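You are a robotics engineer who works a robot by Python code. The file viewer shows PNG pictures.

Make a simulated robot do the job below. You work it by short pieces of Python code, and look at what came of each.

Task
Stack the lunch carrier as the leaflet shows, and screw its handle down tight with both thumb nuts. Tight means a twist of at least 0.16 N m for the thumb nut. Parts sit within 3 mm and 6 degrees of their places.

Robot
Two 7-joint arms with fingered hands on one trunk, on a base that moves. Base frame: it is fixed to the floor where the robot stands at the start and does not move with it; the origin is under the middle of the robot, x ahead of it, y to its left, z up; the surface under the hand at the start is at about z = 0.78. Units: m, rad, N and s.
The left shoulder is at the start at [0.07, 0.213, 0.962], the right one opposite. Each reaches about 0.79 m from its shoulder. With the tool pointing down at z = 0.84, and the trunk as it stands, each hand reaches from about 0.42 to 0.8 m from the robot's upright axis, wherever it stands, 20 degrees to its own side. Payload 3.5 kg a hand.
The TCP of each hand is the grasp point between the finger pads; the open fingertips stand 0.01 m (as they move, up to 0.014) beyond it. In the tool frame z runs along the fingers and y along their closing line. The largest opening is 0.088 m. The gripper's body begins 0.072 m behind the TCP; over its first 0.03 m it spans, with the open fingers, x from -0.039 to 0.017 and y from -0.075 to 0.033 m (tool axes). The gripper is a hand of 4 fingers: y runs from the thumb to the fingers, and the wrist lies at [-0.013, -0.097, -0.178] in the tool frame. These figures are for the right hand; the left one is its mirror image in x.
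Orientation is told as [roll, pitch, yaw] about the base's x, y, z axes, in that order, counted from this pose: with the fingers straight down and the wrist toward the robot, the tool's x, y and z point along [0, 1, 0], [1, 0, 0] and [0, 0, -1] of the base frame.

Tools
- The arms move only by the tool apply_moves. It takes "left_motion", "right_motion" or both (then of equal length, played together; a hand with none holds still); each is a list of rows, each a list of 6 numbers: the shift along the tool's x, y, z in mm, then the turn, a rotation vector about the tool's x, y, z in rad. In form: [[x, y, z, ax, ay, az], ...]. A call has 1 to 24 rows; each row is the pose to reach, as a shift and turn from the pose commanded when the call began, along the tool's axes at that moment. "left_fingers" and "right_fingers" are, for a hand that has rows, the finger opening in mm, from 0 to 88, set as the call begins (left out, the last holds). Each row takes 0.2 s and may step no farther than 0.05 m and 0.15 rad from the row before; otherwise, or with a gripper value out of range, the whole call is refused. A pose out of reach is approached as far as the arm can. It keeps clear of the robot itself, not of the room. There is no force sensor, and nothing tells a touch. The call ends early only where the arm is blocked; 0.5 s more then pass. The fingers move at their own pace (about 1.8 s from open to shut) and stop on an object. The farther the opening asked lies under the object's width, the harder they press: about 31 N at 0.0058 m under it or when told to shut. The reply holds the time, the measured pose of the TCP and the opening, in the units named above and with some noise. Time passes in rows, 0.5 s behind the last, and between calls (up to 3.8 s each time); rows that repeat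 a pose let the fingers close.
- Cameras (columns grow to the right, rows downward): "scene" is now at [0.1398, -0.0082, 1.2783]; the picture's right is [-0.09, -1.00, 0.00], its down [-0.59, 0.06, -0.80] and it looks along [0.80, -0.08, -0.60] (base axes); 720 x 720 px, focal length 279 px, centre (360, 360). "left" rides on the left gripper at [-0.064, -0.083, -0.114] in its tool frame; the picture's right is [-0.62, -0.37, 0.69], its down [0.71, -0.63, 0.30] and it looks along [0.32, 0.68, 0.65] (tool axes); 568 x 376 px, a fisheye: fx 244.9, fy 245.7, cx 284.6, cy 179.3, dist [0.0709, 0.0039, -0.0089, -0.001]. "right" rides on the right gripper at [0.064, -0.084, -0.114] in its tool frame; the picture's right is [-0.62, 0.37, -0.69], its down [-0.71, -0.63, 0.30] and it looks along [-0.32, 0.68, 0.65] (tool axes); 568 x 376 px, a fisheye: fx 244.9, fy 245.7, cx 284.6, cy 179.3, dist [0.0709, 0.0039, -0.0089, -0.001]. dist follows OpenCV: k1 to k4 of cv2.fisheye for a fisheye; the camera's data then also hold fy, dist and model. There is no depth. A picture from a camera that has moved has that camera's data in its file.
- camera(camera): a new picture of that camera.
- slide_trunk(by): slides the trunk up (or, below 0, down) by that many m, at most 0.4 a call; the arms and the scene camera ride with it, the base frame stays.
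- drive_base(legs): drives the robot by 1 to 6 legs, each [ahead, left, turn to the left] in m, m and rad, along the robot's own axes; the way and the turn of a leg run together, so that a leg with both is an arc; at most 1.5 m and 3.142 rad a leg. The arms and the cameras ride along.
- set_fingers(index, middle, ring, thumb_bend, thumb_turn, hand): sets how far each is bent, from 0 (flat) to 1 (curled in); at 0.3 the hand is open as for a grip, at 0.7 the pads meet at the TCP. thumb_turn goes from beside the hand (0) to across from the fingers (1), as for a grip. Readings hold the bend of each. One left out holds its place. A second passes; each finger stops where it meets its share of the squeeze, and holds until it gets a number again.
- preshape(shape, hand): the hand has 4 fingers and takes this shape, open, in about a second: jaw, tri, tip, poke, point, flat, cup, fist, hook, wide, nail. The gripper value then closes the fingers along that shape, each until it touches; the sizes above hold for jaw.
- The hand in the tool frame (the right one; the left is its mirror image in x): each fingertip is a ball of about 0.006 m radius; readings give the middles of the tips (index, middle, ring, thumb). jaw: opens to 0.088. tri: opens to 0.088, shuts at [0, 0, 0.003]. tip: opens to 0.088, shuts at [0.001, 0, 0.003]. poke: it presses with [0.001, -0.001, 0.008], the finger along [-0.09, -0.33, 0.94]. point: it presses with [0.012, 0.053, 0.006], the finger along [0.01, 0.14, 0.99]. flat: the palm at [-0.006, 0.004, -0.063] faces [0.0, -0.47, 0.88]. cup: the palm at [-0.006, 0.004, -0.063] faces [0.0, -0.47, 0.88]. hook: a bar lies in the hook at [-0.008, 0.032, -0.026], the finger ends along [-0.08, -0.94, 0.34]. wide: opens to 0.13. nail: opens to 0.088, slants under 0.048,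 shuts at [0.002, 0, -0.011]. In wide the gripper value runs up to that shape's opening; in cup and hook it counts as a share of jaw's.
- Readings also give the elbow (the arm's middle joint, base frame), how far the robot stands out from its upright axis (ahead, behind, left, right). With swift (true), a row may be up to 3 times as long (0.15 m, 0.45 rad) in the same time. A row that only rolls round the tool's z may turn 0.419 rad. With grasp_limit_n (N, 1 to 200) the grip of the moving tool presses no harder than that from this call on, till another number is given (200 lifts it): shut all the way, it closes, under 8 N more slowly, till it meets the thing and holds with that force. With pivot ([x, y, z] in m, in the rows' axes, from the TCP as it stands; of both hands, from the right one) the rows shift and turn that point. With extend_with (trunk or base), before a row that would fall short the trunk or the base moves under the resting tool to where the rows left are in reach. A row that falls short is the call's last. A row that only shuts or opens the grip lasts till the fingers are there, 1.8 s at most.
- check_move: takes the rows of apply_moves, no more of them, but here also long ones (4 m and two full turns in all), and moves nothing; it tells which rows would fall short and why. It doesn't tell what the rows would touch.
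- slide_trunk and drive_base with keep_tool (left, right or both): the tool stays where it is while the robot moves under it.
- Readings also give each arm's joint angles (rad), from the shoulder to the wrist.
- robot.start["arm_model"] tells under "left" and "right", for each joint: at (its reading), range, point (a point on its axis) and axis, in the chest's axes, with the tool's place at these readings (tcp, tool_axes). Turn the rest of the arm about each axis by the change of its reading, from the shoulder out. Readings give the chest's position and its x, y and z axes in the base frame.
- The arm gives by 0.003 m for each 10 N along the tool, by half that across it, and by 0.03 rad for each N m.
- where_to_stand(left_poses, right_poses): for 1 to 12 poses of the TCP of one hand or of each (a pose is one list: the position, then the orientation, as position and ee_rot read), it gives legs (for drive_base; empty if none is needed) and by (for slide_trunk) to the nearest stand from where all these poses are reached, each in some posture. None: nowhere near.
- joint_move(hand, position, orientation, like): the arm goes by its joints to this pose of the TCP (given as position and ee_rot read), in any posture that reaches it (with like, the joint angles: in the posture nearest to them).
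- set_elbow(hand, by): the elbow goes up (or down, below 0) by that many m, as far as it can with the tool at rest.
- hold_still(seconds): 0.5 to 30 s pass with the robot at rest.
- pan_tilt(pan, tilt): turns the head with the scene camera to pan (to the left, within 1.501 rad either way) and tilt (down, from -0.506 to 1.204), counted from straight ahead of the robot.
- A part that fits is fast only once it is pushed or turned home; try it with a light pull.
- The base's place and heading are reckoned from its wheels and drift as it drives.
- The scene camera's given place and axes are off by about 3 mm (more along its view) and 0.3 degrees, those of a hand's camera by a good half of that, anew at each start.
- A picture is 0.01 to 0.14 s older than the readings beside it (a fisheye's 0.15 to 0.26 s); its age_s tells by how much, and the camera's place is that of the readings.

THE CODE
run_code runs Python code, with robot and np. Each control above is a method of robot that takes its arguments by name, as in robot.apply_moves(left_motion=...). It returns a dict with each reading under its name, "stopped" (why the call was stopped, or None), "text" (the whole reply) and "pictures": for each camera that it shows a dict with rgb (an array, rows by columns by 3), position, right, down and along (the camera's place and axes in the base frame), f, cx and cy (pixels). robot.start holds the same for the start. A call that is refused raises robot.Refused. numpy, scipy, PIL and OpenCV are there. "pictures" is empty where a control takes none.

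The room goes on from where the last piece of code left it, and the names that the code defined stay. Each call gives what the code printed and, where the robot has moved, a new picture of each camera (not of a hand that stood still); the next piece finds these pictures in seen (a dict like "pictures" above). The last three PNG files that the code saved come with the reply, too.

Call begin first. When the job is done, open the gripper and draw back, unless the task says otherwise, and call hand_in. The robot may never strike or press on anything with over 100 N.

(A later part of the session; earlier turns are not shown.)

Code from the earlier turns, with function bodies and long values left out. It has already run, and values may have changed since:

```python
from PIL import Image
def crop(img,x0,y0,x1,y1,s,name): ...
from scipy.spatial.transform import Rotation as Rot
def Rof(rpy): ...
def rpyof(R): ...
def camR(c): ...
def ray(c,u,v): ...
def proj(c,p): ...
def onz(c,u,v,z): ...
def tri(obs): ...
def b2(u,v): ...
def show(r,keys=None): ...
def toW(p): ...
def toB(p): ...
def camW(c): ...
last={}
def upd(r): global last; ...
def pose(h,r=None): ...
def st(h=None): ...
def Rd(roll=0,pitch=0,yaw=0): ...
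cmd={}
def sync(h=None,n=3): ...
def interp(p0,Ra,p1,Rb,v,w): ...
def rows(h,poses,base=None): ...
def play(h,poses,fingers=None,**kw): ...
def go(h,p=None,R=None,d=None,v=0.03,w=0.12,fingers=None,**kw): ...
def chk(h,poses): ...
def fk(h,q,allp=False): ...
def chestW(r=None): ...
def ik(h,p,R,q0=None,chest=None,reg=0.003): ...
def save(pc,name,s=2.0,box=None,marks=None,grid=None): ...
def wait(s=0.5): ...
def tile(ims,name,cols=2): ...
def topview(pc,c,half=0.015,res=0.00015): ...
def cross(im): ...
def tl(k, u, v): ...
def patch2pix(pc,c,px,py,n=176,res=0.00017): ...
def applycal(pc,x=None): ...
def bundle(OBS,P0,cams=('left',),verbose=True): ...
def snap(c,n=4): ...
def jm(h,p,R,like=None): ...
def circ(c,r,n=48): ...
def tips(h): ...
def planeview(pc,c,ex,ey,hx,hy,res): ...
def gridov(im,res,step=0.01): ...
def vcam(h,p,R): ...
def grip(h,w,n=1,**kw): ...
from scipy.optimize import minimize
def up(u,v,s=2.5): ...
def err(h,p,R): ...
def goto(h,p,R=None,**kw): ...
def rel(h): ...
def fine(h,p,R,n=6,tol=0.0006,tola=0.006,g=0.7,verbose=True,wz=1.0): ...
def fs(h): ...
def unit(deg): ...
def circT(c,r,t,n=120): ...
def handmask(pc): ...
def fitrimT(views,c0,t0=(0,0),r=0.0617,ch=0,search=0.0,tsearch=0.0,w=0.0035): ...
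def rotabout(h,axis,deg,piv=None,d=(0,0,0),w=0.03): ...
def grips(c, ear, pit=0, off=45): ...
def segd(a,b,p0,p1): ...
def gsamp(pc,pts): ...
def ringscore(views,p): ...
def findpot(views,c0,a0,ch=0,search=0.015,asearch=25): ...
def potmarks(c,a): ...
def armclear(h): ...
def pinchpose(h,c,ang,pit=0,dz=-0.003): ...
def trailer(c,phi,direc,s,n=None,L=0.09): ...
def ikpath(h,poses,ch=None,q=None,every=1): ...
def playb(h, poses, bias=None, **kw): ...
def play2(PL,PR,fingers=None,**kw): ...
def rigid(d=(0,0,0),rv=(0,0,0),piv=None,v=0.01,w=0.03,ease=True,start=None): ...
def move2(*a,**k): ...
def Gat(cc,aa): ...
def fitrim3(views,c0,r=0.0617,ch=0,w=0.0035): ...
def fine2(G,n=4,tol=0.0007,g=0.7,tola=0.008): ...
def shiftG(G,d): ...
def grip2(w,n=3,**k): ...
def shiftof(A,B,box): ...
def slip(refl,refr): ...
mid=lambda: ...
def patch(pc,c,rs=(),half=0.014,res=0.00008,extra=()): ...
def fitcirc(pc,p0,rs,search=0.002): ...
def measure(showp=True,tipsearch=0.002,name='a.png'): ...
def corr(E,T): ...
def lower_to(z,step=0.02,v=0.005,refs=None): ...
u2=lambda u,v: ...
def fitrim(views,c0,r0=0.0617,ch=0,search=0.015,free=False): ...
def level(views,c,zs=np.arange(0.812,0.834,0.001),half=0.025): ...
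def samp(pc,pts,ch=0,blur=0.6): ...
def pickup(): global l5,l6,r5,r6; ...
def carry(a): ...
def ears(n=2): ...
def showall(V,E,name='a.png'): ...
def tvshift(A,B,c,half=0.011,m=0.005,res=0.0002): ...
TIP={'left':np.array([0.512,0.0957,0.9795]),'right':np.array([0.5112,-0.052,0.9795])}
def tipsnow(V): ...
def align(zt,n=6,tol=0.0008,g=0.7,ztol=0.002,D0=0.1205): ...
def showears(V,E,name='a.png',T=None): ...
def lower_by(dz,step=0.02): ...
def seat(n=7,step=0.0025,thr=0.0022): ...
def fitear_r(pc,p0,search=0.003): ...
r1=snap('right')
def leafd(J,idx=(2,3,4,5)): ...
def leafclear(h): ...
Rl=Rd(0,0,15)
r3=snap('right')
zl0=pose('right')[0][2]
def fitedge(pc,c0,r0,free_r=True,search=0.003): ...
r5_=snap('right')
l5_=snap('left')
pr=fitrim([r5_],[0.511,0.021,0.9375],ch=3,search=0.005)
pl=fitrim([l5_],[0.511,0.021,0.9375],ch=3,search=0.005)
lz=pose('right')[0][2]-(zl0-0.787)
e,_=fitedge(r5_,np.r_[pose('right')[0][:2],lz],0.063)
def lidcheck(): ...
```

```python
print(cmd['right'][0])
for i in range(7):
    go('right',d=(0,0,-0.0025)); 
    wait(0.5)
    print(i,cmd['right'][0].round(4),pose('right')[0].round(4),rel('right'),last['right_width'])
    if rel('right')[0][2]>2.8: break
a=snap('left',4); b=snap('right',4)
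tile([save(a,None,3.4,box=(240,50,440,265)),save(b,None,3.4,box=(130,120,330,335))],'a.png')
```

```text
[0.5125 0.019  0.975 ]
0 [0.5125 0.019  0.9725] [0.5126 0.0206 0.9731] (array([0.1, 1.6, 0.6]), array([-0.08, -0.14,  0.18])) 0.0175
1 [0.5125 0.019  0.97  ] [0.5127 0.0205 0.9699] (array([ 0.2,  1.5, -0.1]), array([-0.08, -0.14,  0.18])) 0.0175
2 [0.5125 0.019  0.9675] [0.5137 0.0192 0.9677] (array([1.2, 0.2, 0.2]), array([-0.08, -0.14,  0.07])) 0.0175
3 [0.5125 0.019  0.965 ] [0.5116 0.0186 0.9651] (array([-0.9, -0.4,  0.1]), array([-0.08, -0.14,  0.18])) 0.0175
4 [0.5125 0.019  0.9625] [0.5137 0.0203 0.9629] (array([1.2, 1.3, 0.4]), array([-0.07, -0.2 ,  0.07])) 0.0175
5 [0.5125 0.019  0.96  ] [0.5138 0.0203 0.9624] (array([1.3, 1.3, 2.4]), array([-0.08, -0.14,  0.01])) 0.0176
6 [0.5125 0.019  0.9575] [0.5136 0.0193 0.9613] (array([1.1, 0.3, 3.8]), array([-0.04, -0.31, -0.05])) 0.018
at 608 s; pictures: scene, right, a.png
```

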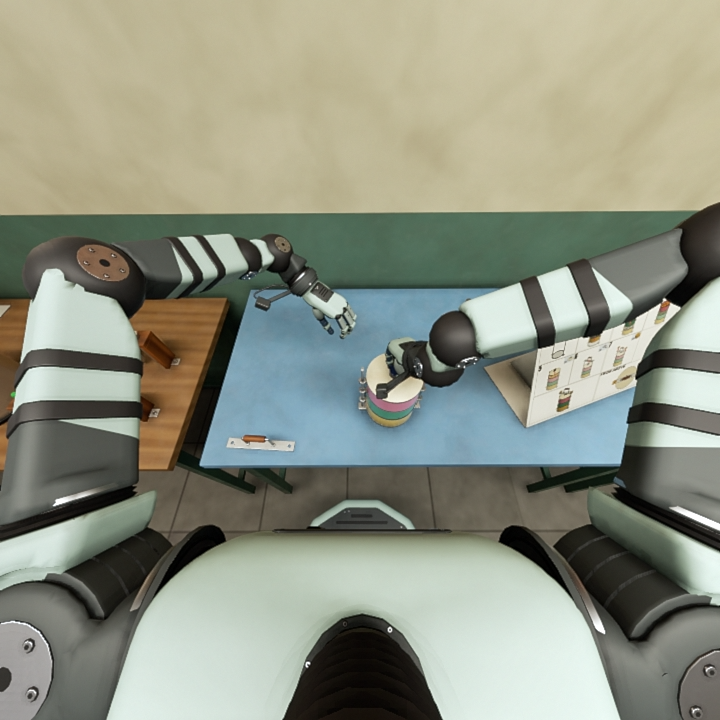

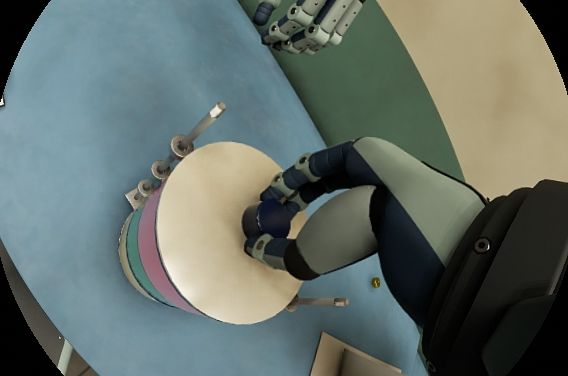

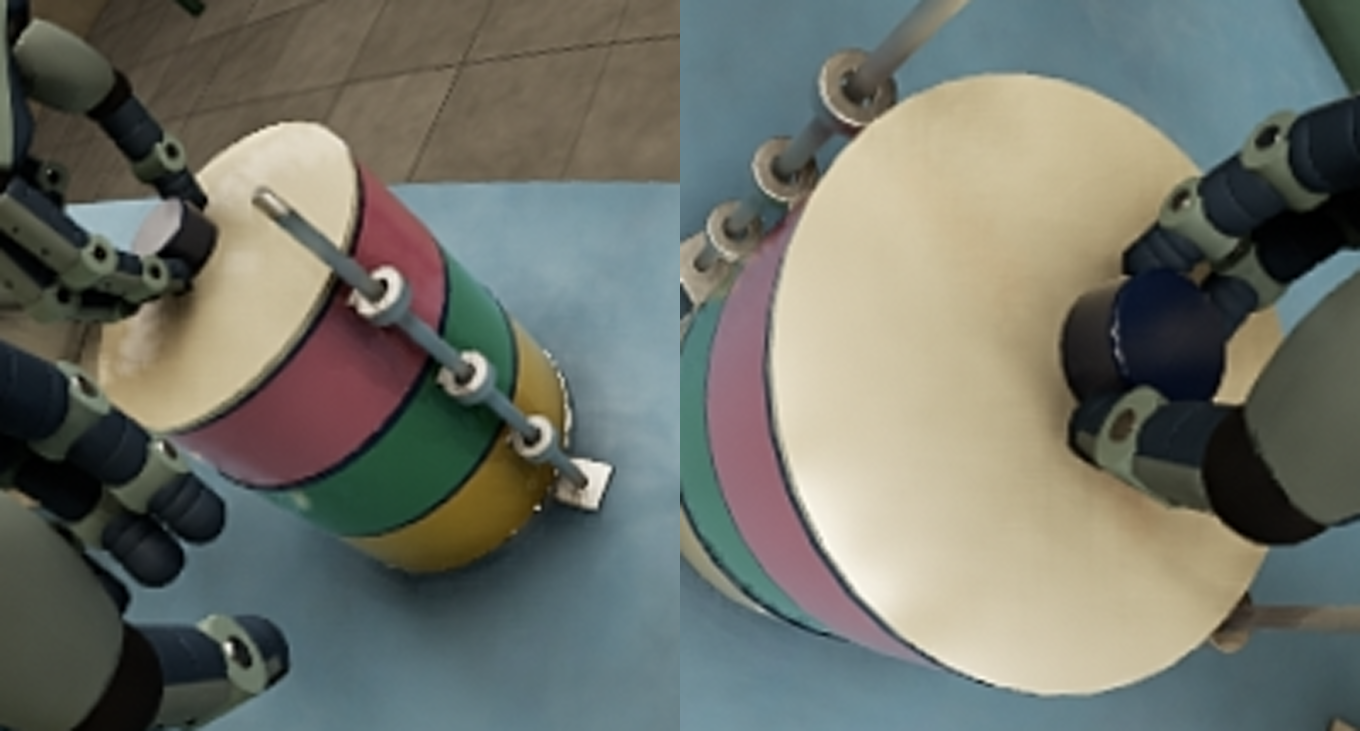

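```python
go('right',d=(0,0,0.004)); 
grip('right',45,4)
fs('right')
go('right',d=(0,0,0.06),v=0.015)
a=snap('left',4); b=snap('right',4)
tile([save(a,None,3.4,box=(240,50,440,265)),save(b,None,3.4,box=(110,140,310,355))],'a.png')
st()
```

```text
w 0.0449 [0.5, 0.5, 0.95, 0.5, 1.0] [[6.4, 28.0, 3.1], [-7.1, 28.1, 2.4], [-21.3, -6.3, -46.9], [0.3, -30.7, 2.4]] z [0.5125 0.0205 0.9601] (array([-0. ,  1.5, -1.4]), array([-0.11, -0.03,  0.07]))
left [0.599  0.1494 0.9844] rpy deg [  -0.06  -10.14 -114.82] w 0.0182 q [1.953, 0.295, 0.579, 1.239, -0.265, -1.114, -1.7]
right [0.5126 0.0221 1.02  ] rpy deg [-0.11 -0.11 15.18] w 0.0449 q [2.29, 0.436, 1.054, 2.323, 0.998, 0.295, -0.016]
t 611.9 stopped None chest [0.0871 0.094  1.1957]
at 612 s; pictures: scene, right, a.png
```

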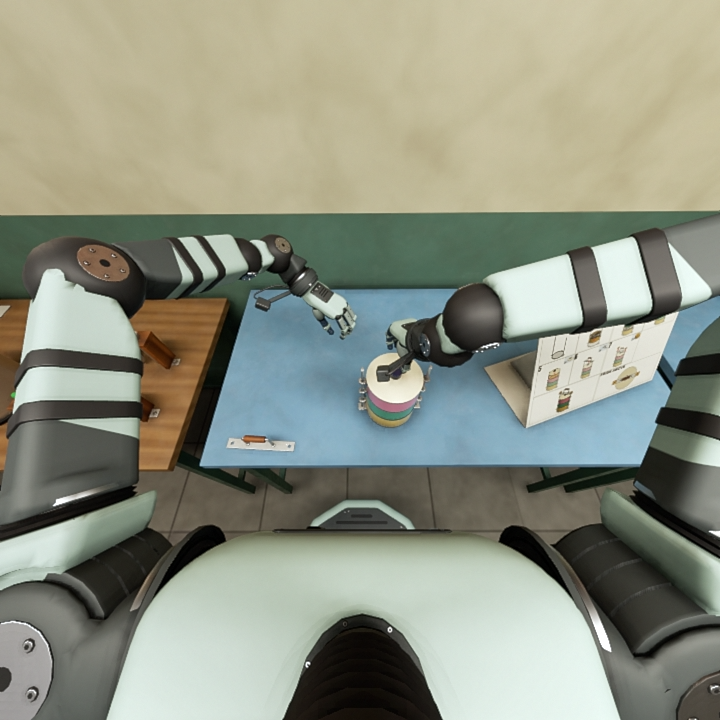

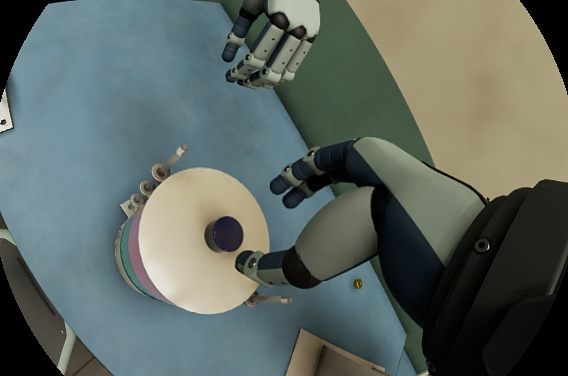

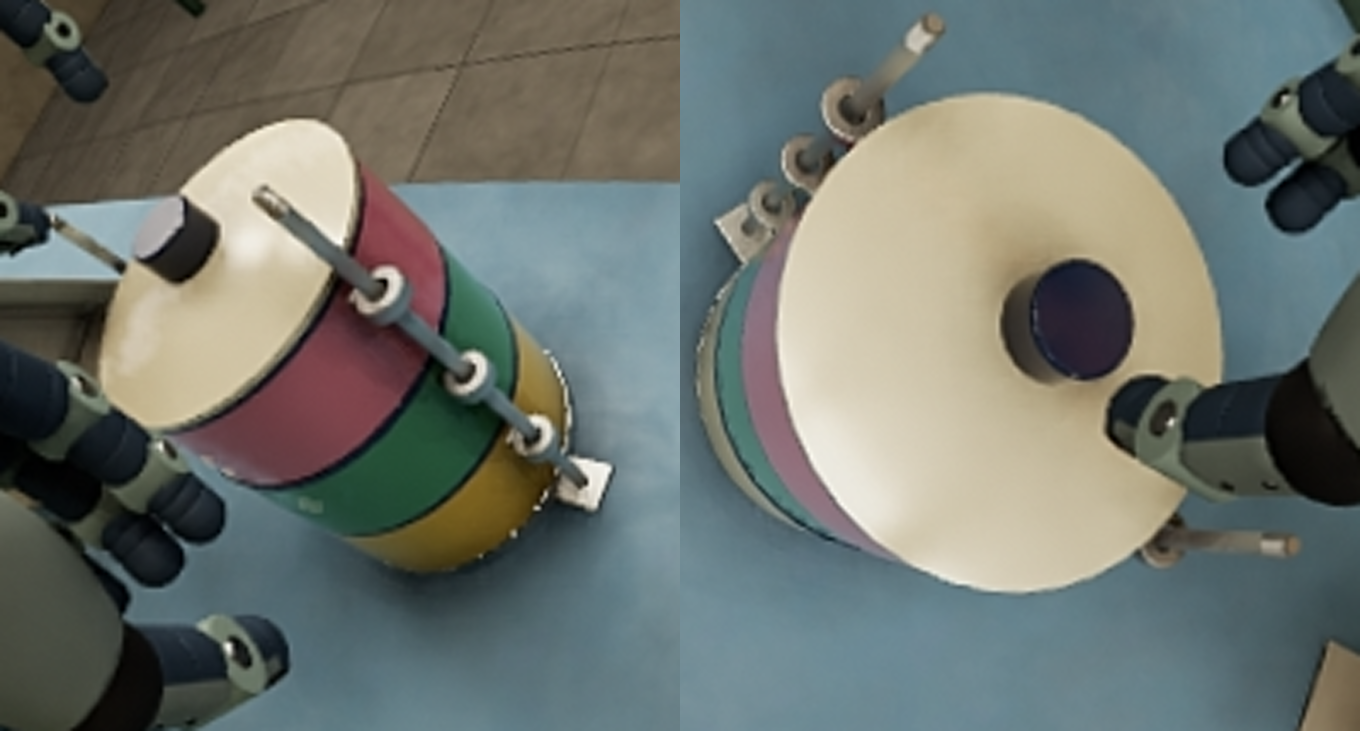

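```python
a=snap('left',6); b=snap('right',6)
print(TIP)
ims=[save(a,None,5,box=(260,80,380,200),grid=10),save(b,None,4,box=(130,135,300,325),grid=10)]
tile(ims,'a.png')
```

```text
{'left': array([0.5095, 0.0938, 0.9795]), 'right': array([ 0.5115, -0.0534,  0.9795])}
at 612 s; pictures: a.png
```

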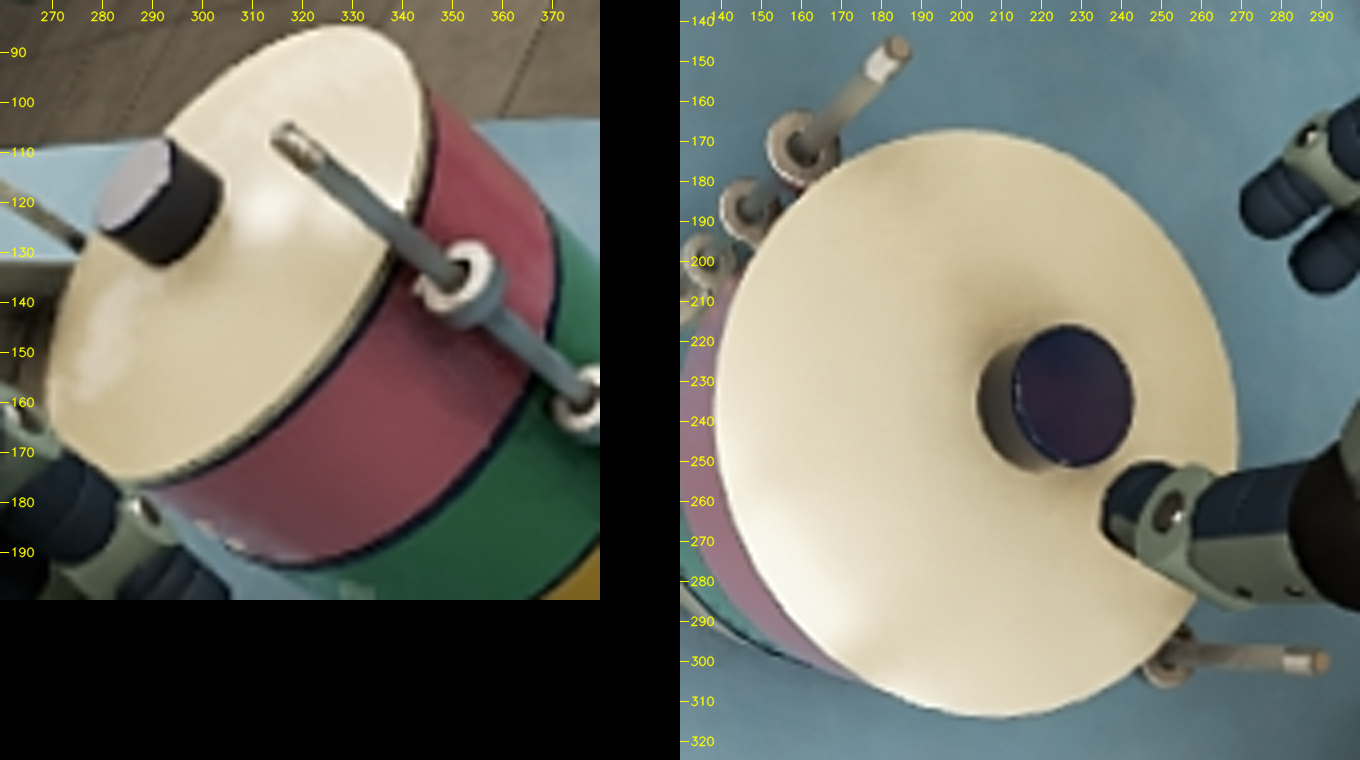

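```python
print('knob',tri([(a,286.2,116.2),(b,228,233.5)]))
print('tipL',tri([(a,316,106.3),(b,183.8,147)]))
tl=onz(b,183.8,147,0.9795); tr=onz(b,289.7,300,0.9795); print(tl,tr,np.linalg.norm(tl-tr),(tl+tr)/2)
for z in (0.964,0.966,0.968,0.970): print(z,onz(b,228,233.5,z))
# lid edge with tilt from right view
def lidfit(v,c0):
    def pts(x):
        P=circ([0,0,0],0.0635,120); return P@Rot.from_rotvec([x[3],x[4],0]).as_matrix().T+x[:3]
    f=lambda x:-np.sqrt(gsamp(v,pts(x))).mean()
    s=minimize(f,np.r_[c0,0,0],method='Nelder-Mead',options=dict(initial_simplex=np.vstack([np.r_[c0,0,0],np.r_[c0,0,0]+np.diag([.0005,.0005,.0005,.01,.01])]),xatol=1e-5,fatol=1e-3))
    return s.x,pts(s.x)
e,_=fitedge(b,[0.511,0.021,0.94],0.0635,False,0.005); x,P=lidfit(b,np.r_[e[:2],0.94]); print(x[:3],np.degrees(x[3:]))
e,_=fitedge(a,[0.511,0.021,0.94],0.0635,False,0.005); x2,P2=lidfit(a,np.r_[e[:2],0.94]); print(x2[:3],np.degrees(x2[3:]))
tile([save(a,None,5,box=(260,80,380,200),marks=[P2]),save(b,None,4,box=(130,135,300,325),marks=[P])],'a.png')
```

```text
knob (array([0.5106, 0.0213, 0.9661]), [[-0.8, 0.3], [-1.2, 0.1]])
tipL (array([0.5095, 0.0949, 0.9798]), [[-0.9, 0.4], [-1.2, -0.1]])
[0.5106 0.0945 0.9795] [ 0.5151 -0.055   0.9795] 0.14957624414502527 [0.5128 0.0197 0.9795]
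0.964 [0.5128 0.0202 0.964 ]
0.966 [0.5116 0.0207 0.966 ]
0.968 [0.5104 0.0212 0.968 ]
0.97 [0.5093 0.0217 0.97  ]
[0.5098 0.0214 0.9448] [0.4413 0.0373]
[0.5088 0.0196 0.9383] [-0.9982  0.3111]
at 612 s; pictures: a.png
```

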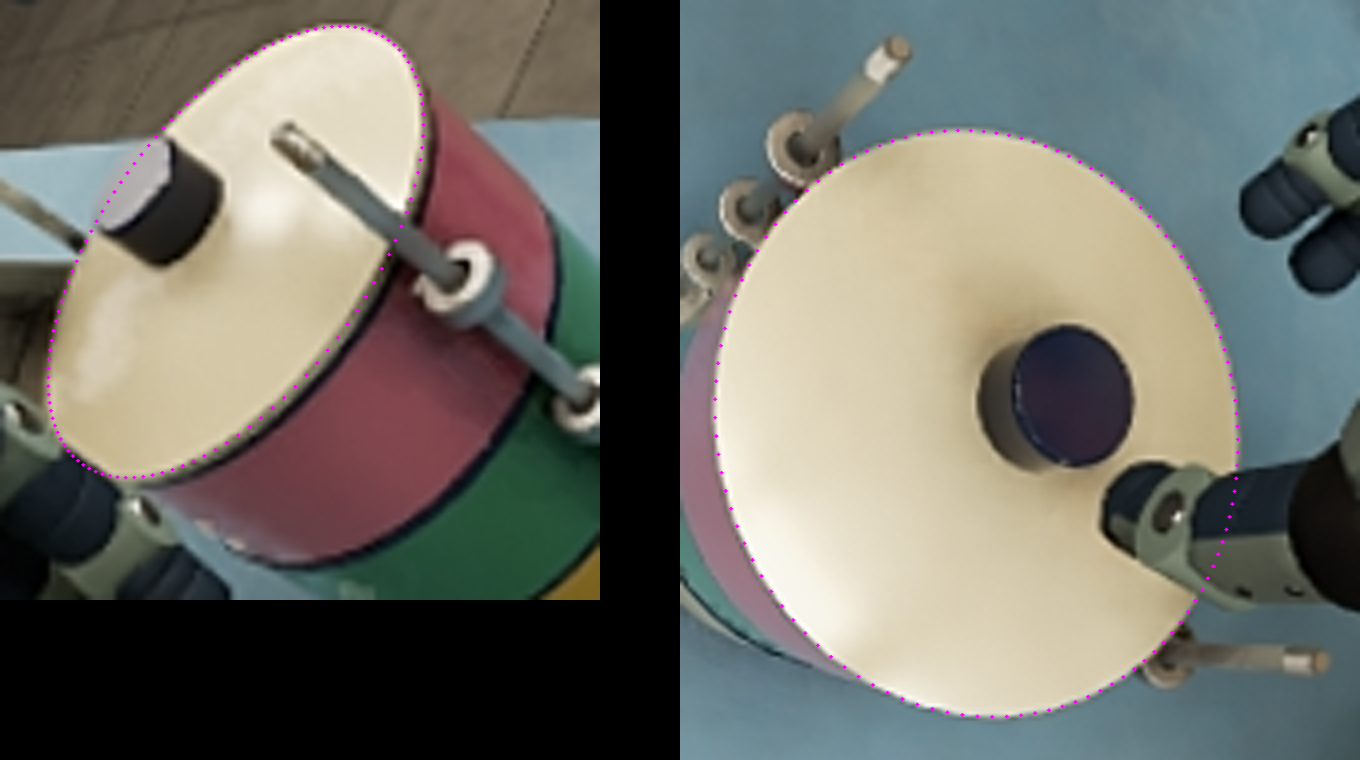

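```python
go('right',(0.50,-0.06,1.08),Rd(0,0,15))
upd(robot.pan_tilt(pan=-0.8,tilt=0.6))
s=snap('scene',6)
save(s,'a.png',1.5)
```

```text
at 615 s; pictures: scene, right, a.png
```

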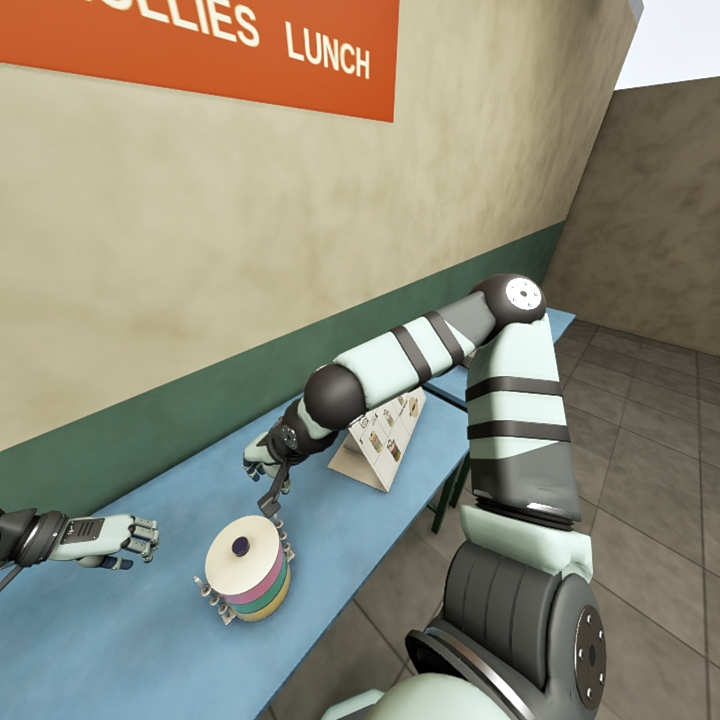

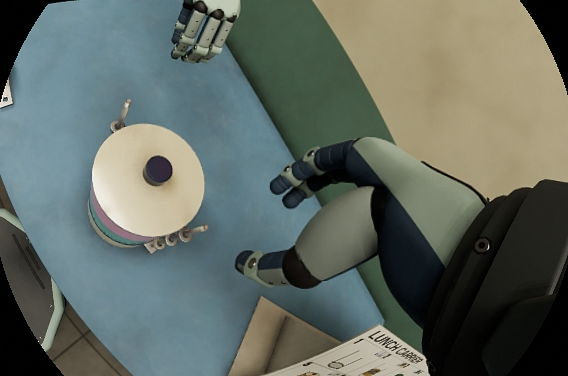

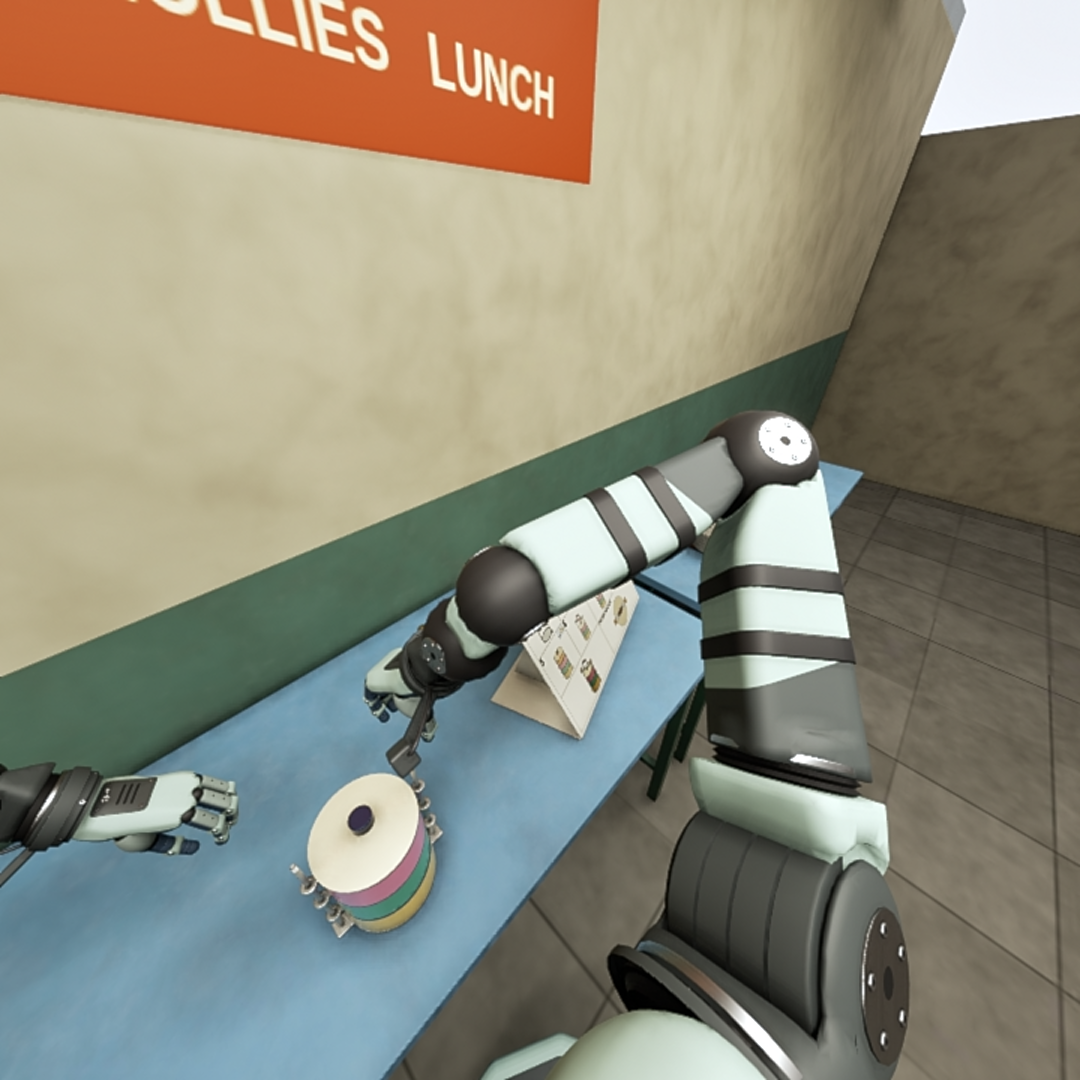

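```python
ps=[(np.array([0.47,-0.25,1.09]),Rd(0,0,15)),(np.array([0.46,-0.42,1.03]),Rd(0,0,25)),(np.array([0.48,-0.49,0.96]),Rd(0,0,35))]
print(chk('right',ps))
```

```text
every row is in reach
right fingertips at the last pose, as now bent (base frame): [[0.48, -0.424, 0.957], [0.482, -0.437, 0.957], [0.45, -0.456, 1.007], [0.423, -0.44, 0.958]]
at 615 s; pictures: scene
```

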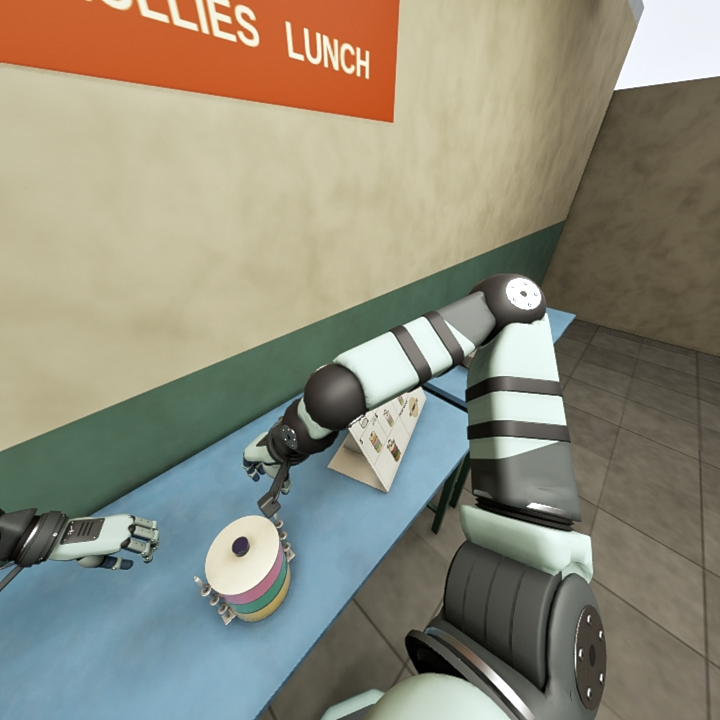

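```python
upd(robot.pan_tilt(pan=0,tilt=1.0))
for p,R in ps[:2]:
    go('right',p,R); print(leafclear('right'))
v1=snap('right',4)
go('right',*ps[2]); print(leafclear('right'))
v2=snap('right',6)
```

```text
0.248
0.258
0.222
at 623 s; pictures: scene, right
```

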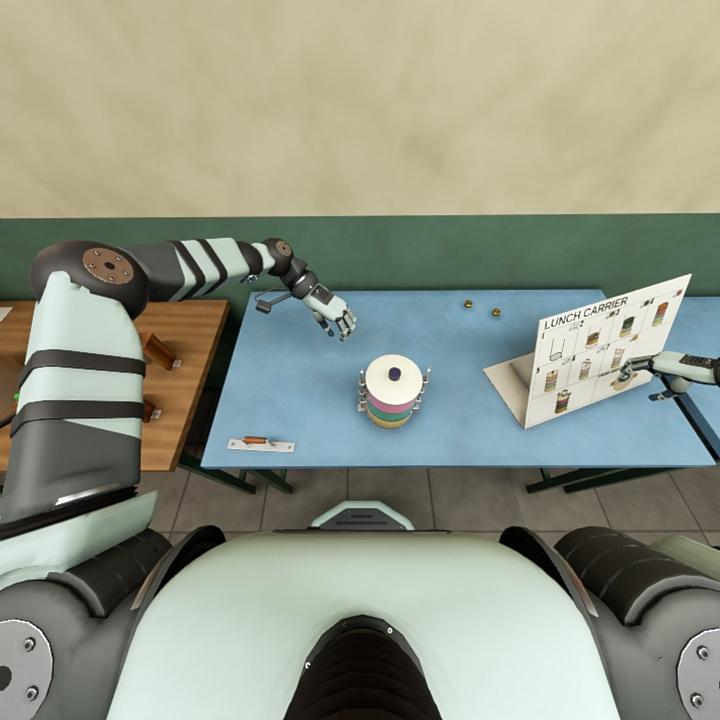

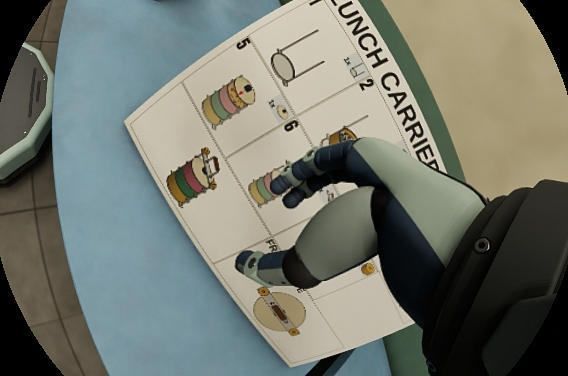

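```python
go('right',(0.50,-0.57,1.02),Rd(0,0,15)); print(leafclear('right'))
v3=snap('right',6)
BL=np.array([0.451,-0.336,0.781]); ex=np.array([0.328,-0.945,0]); ey=-np.array([0.439,0.192,0.878])
c=BL+ex*0.217-ey*0.154
Image.fromarray(planeview(v3,c,ex,ey,0.23,0.165,0.00035)).save('a.png')
Image.fromarray(planeview(v2,c,ex,ey,0.23,0.165,0.00035)).save('b.png')
```

```text
0.264
at 625 s; pictures: scene, right, a.png, b.png
```

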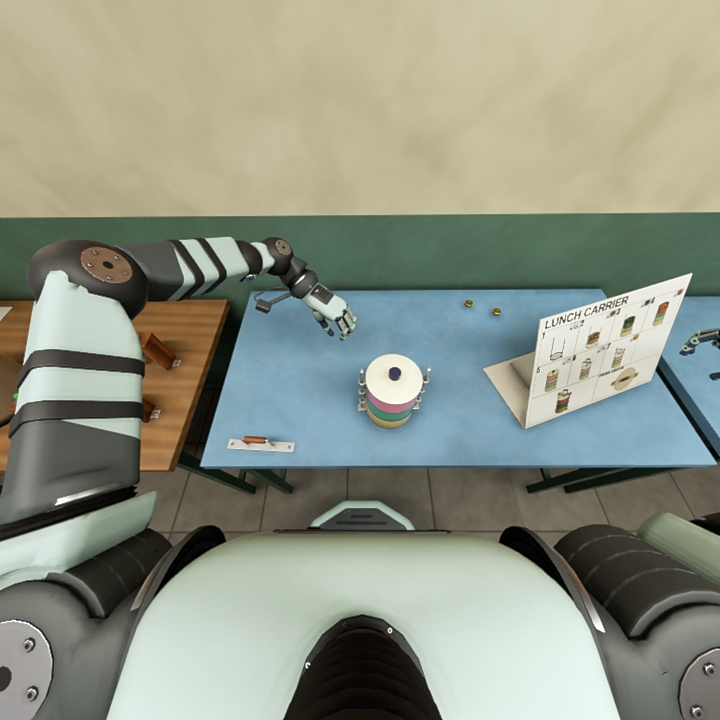

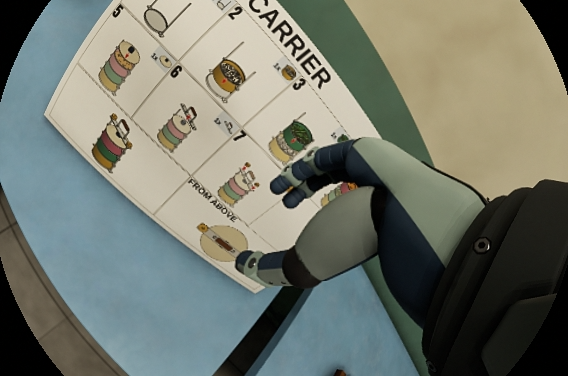

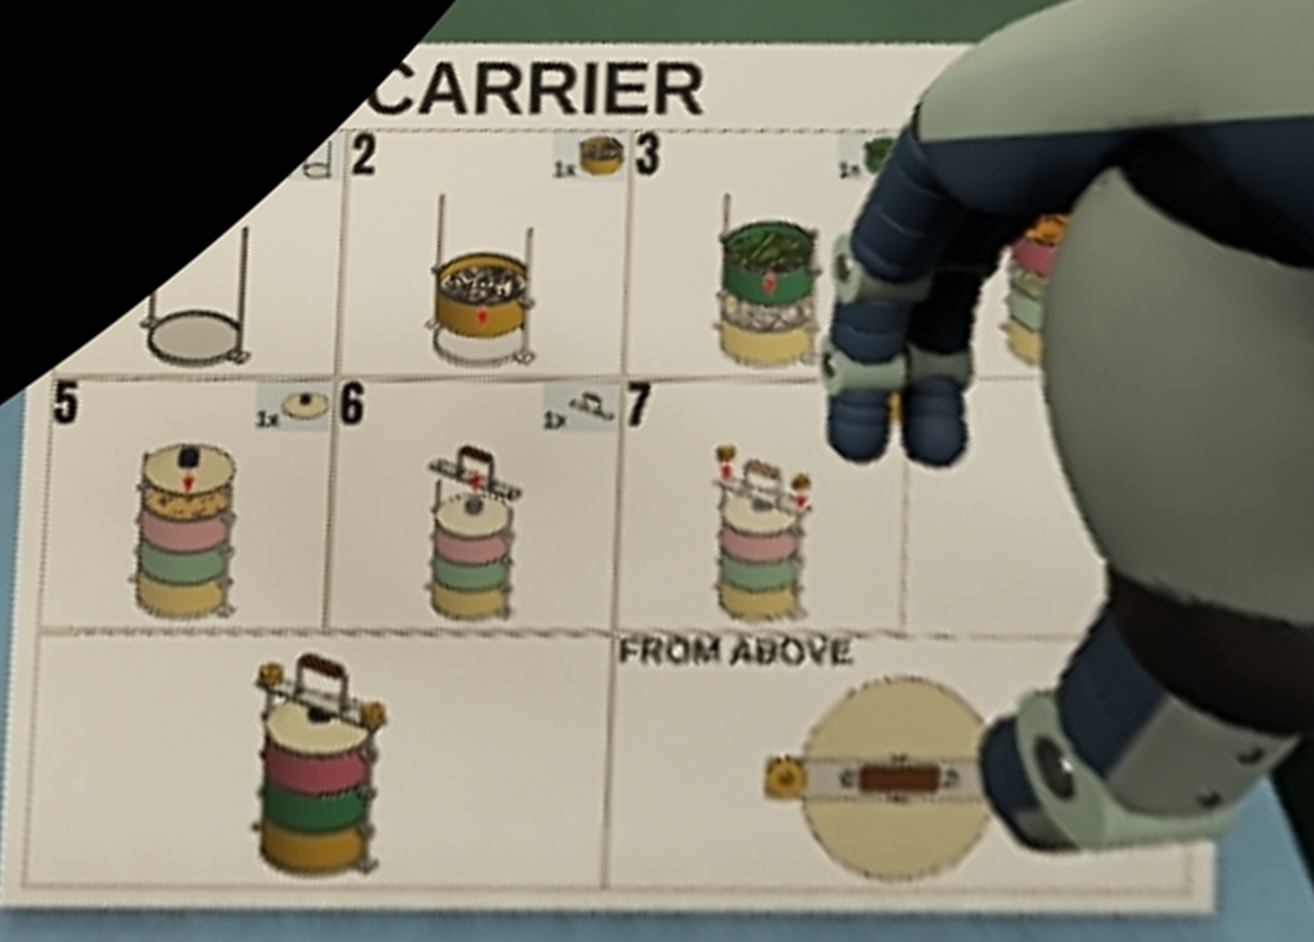

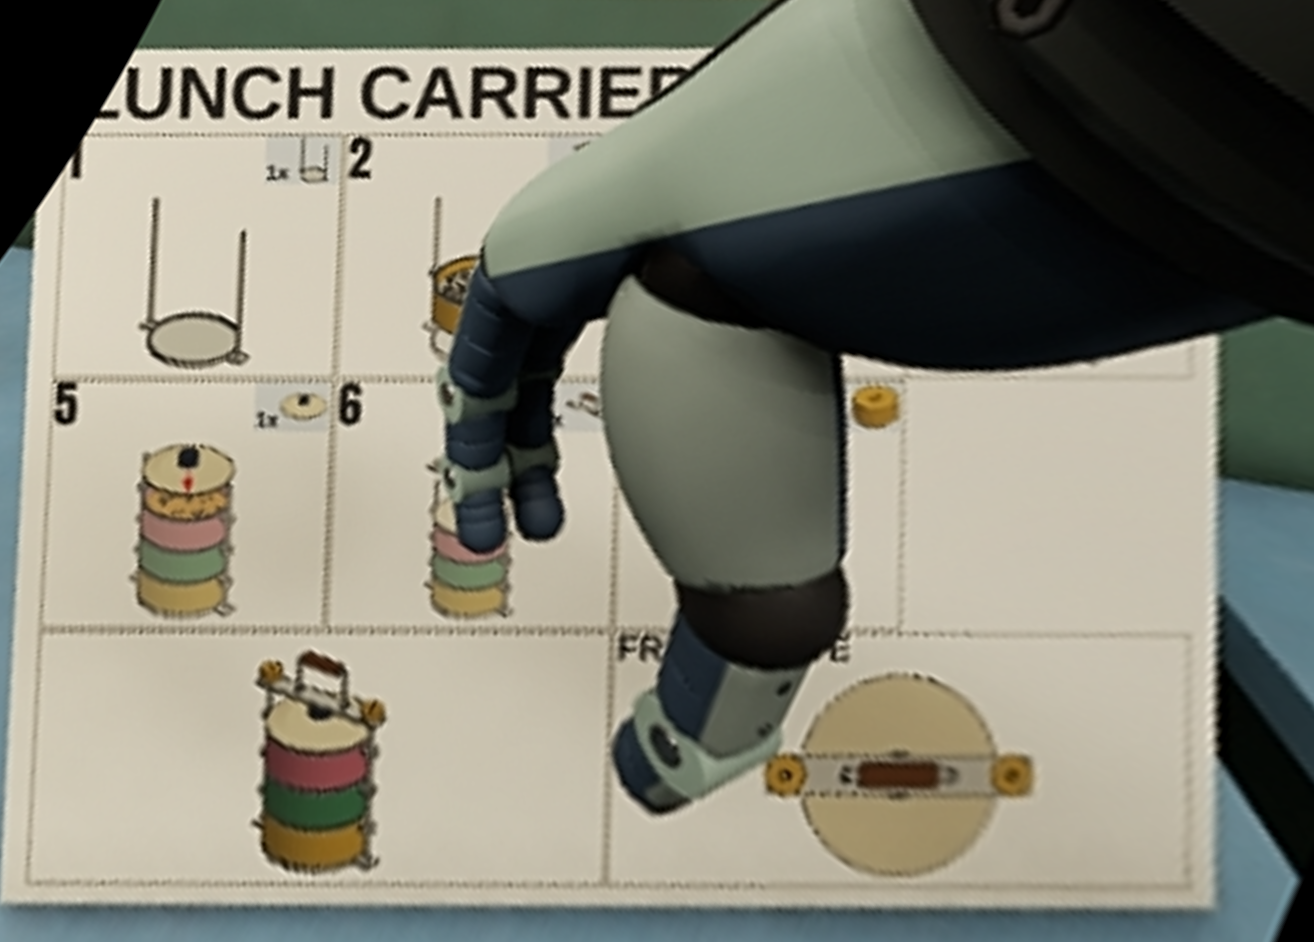

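```python
go('right',(0.46,-0.42,1.05),Rd(0,0,25))
go('right',(0.47,-0.22,1.07),Rd(0,0,45)); print(leafclear('right'))
go('left',(0.60,0.25,1.02),Rd(0,0,-100))
go('left',(0.52,0.33,0.98),Rd(0,10,-30))
upd(robot.preshape(shape='tri',hand='left'))
Rh=Rd(0,20,-4)
G=np.array([0.411,0.345,0.831])
go('left',G-0.06*Rh[:,2],Rh,fingers=40)
st()
a=snap('left',6); save(a,'a.png',3.5,box=(200,80,480,330),grid=20)
```

```text
0.22
left [0.4278 0.341  0.89  ] rpy deg [-0.17 19.94 -3.84] w 0.0406 q [2.358, 0.552, 0.126, 2.382, 0.363, 0.339, -0.377]
right [ 0.4704 -0.217   1.0698] rpy deg [-0.06  0.29 45.21] w 0.0449 q [2.136, 1.548, 1.466, 2.178, 1.279, -0.335, -1.576]
t 636.2 stopped None chest [0.0861 0.0944 1.2011]
at 636 s; pictures: scene, right, left, a.png
```

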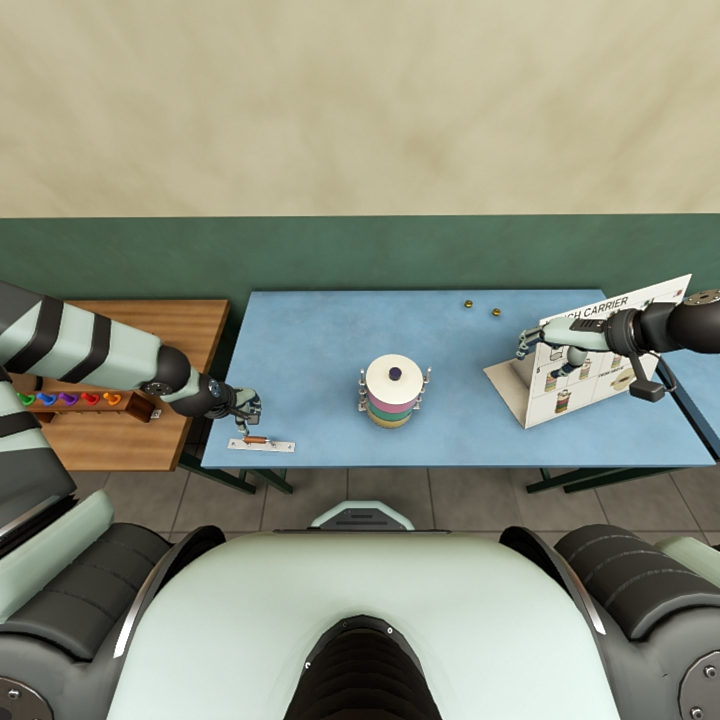

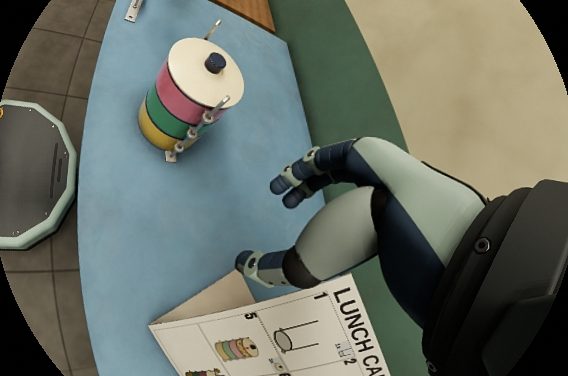

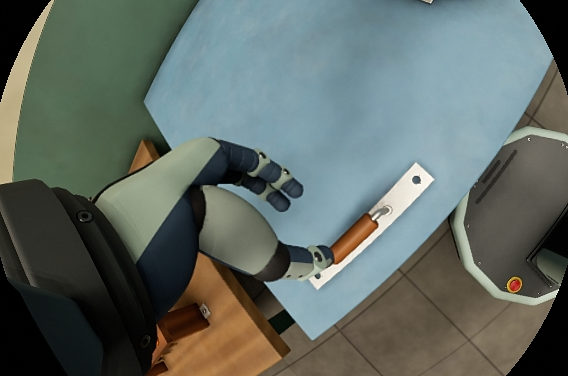

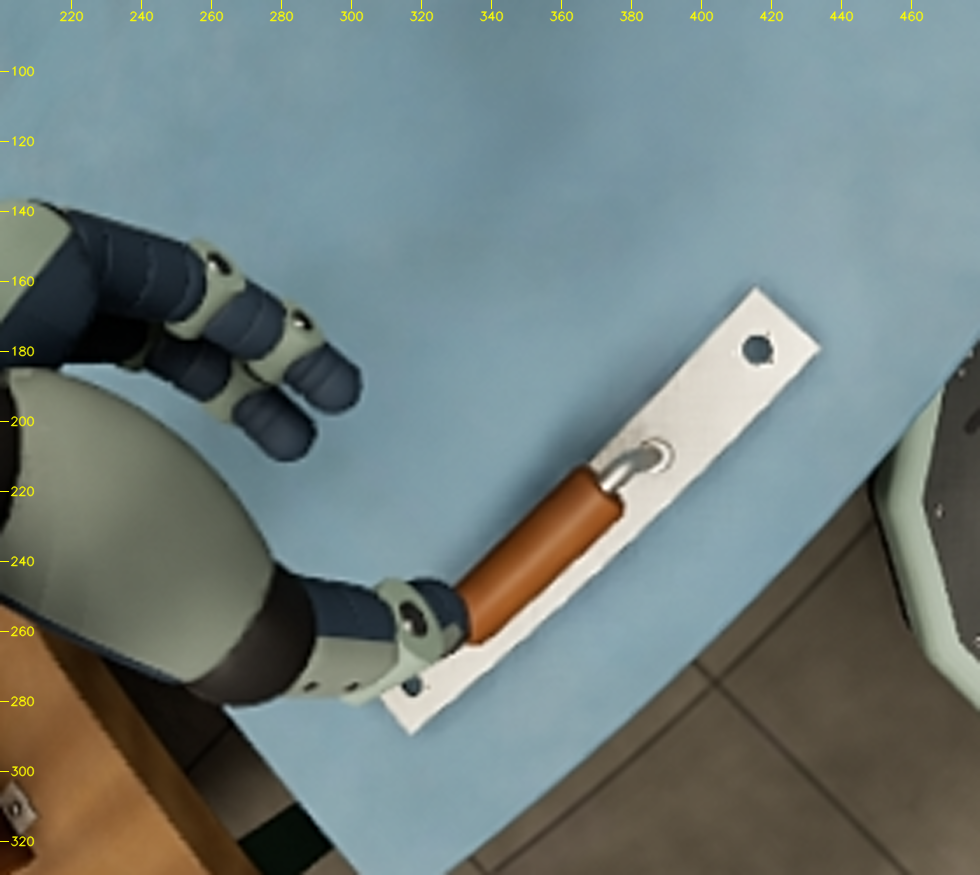

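```python
h1=onz(a,416,179.5,0.784); h2=onz(a,317.5,275.2,0.784); print(h1,h2,np.linalg.norm(h1-h2),(h1+h2)/2,np.degrees(np.arctan2(*(h2-h1)[1::-1])))
for z in (0.828,0.831,0.834):
    g1=onz(a,372,220,z); g2=onz(a,332,256,z); print(z,g1,g2,(g1+g2)/2)
```

```text
[0.3996 0.2736 0.784 ] [0.4062 0.4165 0.784 ] 0.14304984918789268 [0.4029 0.345  0.784 ] 87.33143334802023
0.828 [0.4016 0.3224 0.828 ] [0.4051 0.3694 0.828 ] [0.4034 0.3459 0.828 ]
0.831 [0.4014 0.3218 0.831 ] [0.4048 0.3681 0.831 ] [0.4031 0.3449 0.831 ]
0.834 [0.4011 0.3212 0.834 ] [0.4045 0.3668 0.834 ] [0.4028 0.344  0.834 ]
at 636 s; pictures: none, as the robot has not moved
```

```python
Rh=Rd(0,20,-2.7); G=np.array([0.403,0.345,0.831])
goto('left',G-0.027*Rh[:,2],Rh)
st('left')
a=snap('left',6); save(a,'a.png',4,box=(240,130,440,310),grid=20,marks=[G+np.outer(np.linspace(-0.0245,0.0245,11),unit(87.3)),h1,h2])
```

```text
fine left 3 err mm [-0.12 -0.36  0.37] deg [-0.05  0.06  0.01] bias mm [0.8 0.9 0.5]
left [0.4123 0.3449 0.856 ] rpy deg [ 0.06 19.94 -2.69] w 0.0406 q [2.222, 0.592, 0.124, 2.374, 0.335, 0.468, -0.415]
t 639.5 stopped None chest [0.0872 0.093  1.2015]
at 640 s; pictures: scene, left, a.png
```

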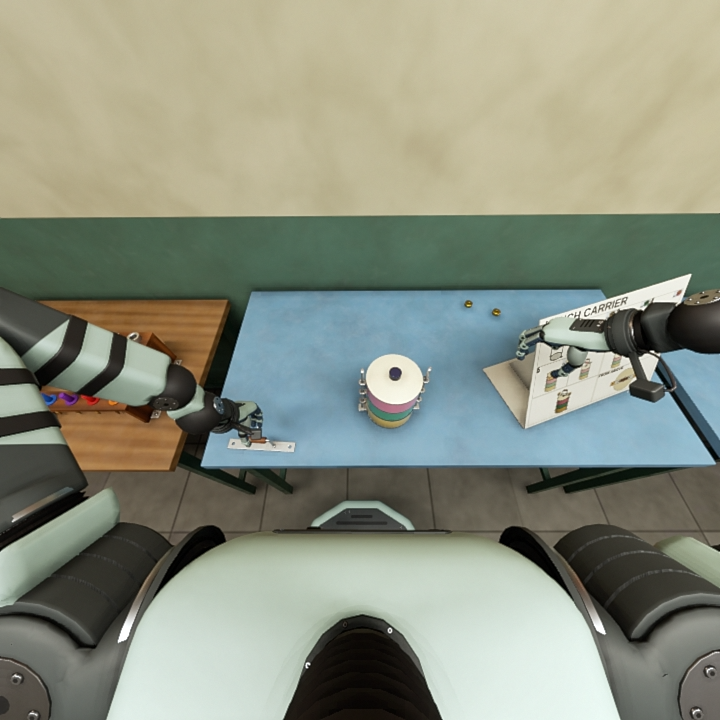

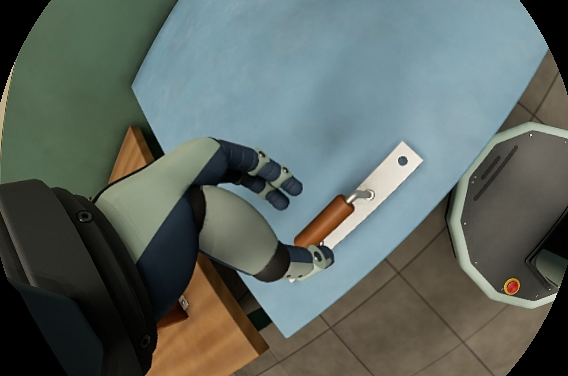

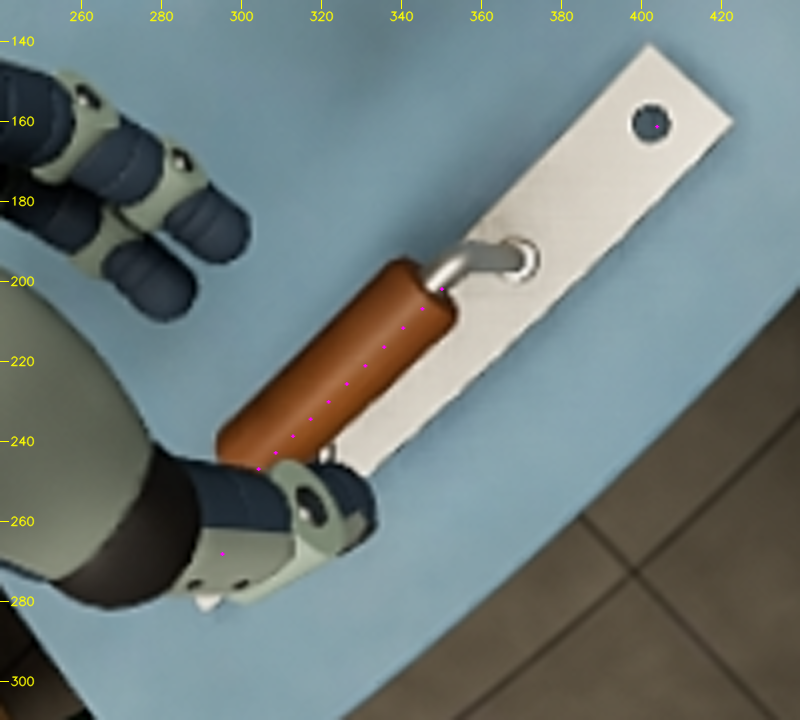

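```python
G=np.array([0.4045,0.345,0.831])
go('left',G-0.002*Rh[:,2]+(cmd['left'][0]-(np.array([0.403,0.345,0.831])-0.027*Rh[:,2])),v=0.01); fine('left',G-0.002*Rh[:,2],Rh)
a0=snap('left',4)
grip('left',0,6,grasp_limit_n=20); fs('left')
a=snap('left',6)
tile([save(a0,None,3.4,box=(230,120,430,310),grid=20),save(a,None,3.4,box=(230,120,430,310),grid=20)],'a.png')
```

```text
fine left 5 err mm [-0.9  -0.   -0.12] deg [-0.05  0.06  0.01] bias mm [-0.1 -0.   0.6]
w 0.0093 [0.66, 0.66, 1.0, 0.65, 1.0] [[-9.0, 10.5, 2.5], [7.0, 10.8, 3.3], [20.4, -4.1, -55.1], [0.5, -11.7, 2.2]] z [0.4032 0.3442 0.8333] (array([-1.9, -0.7, -0.2]), array([ 0.04, -0.31,  0.09]))
at 647 s; pictures: scene, left, a.png
```

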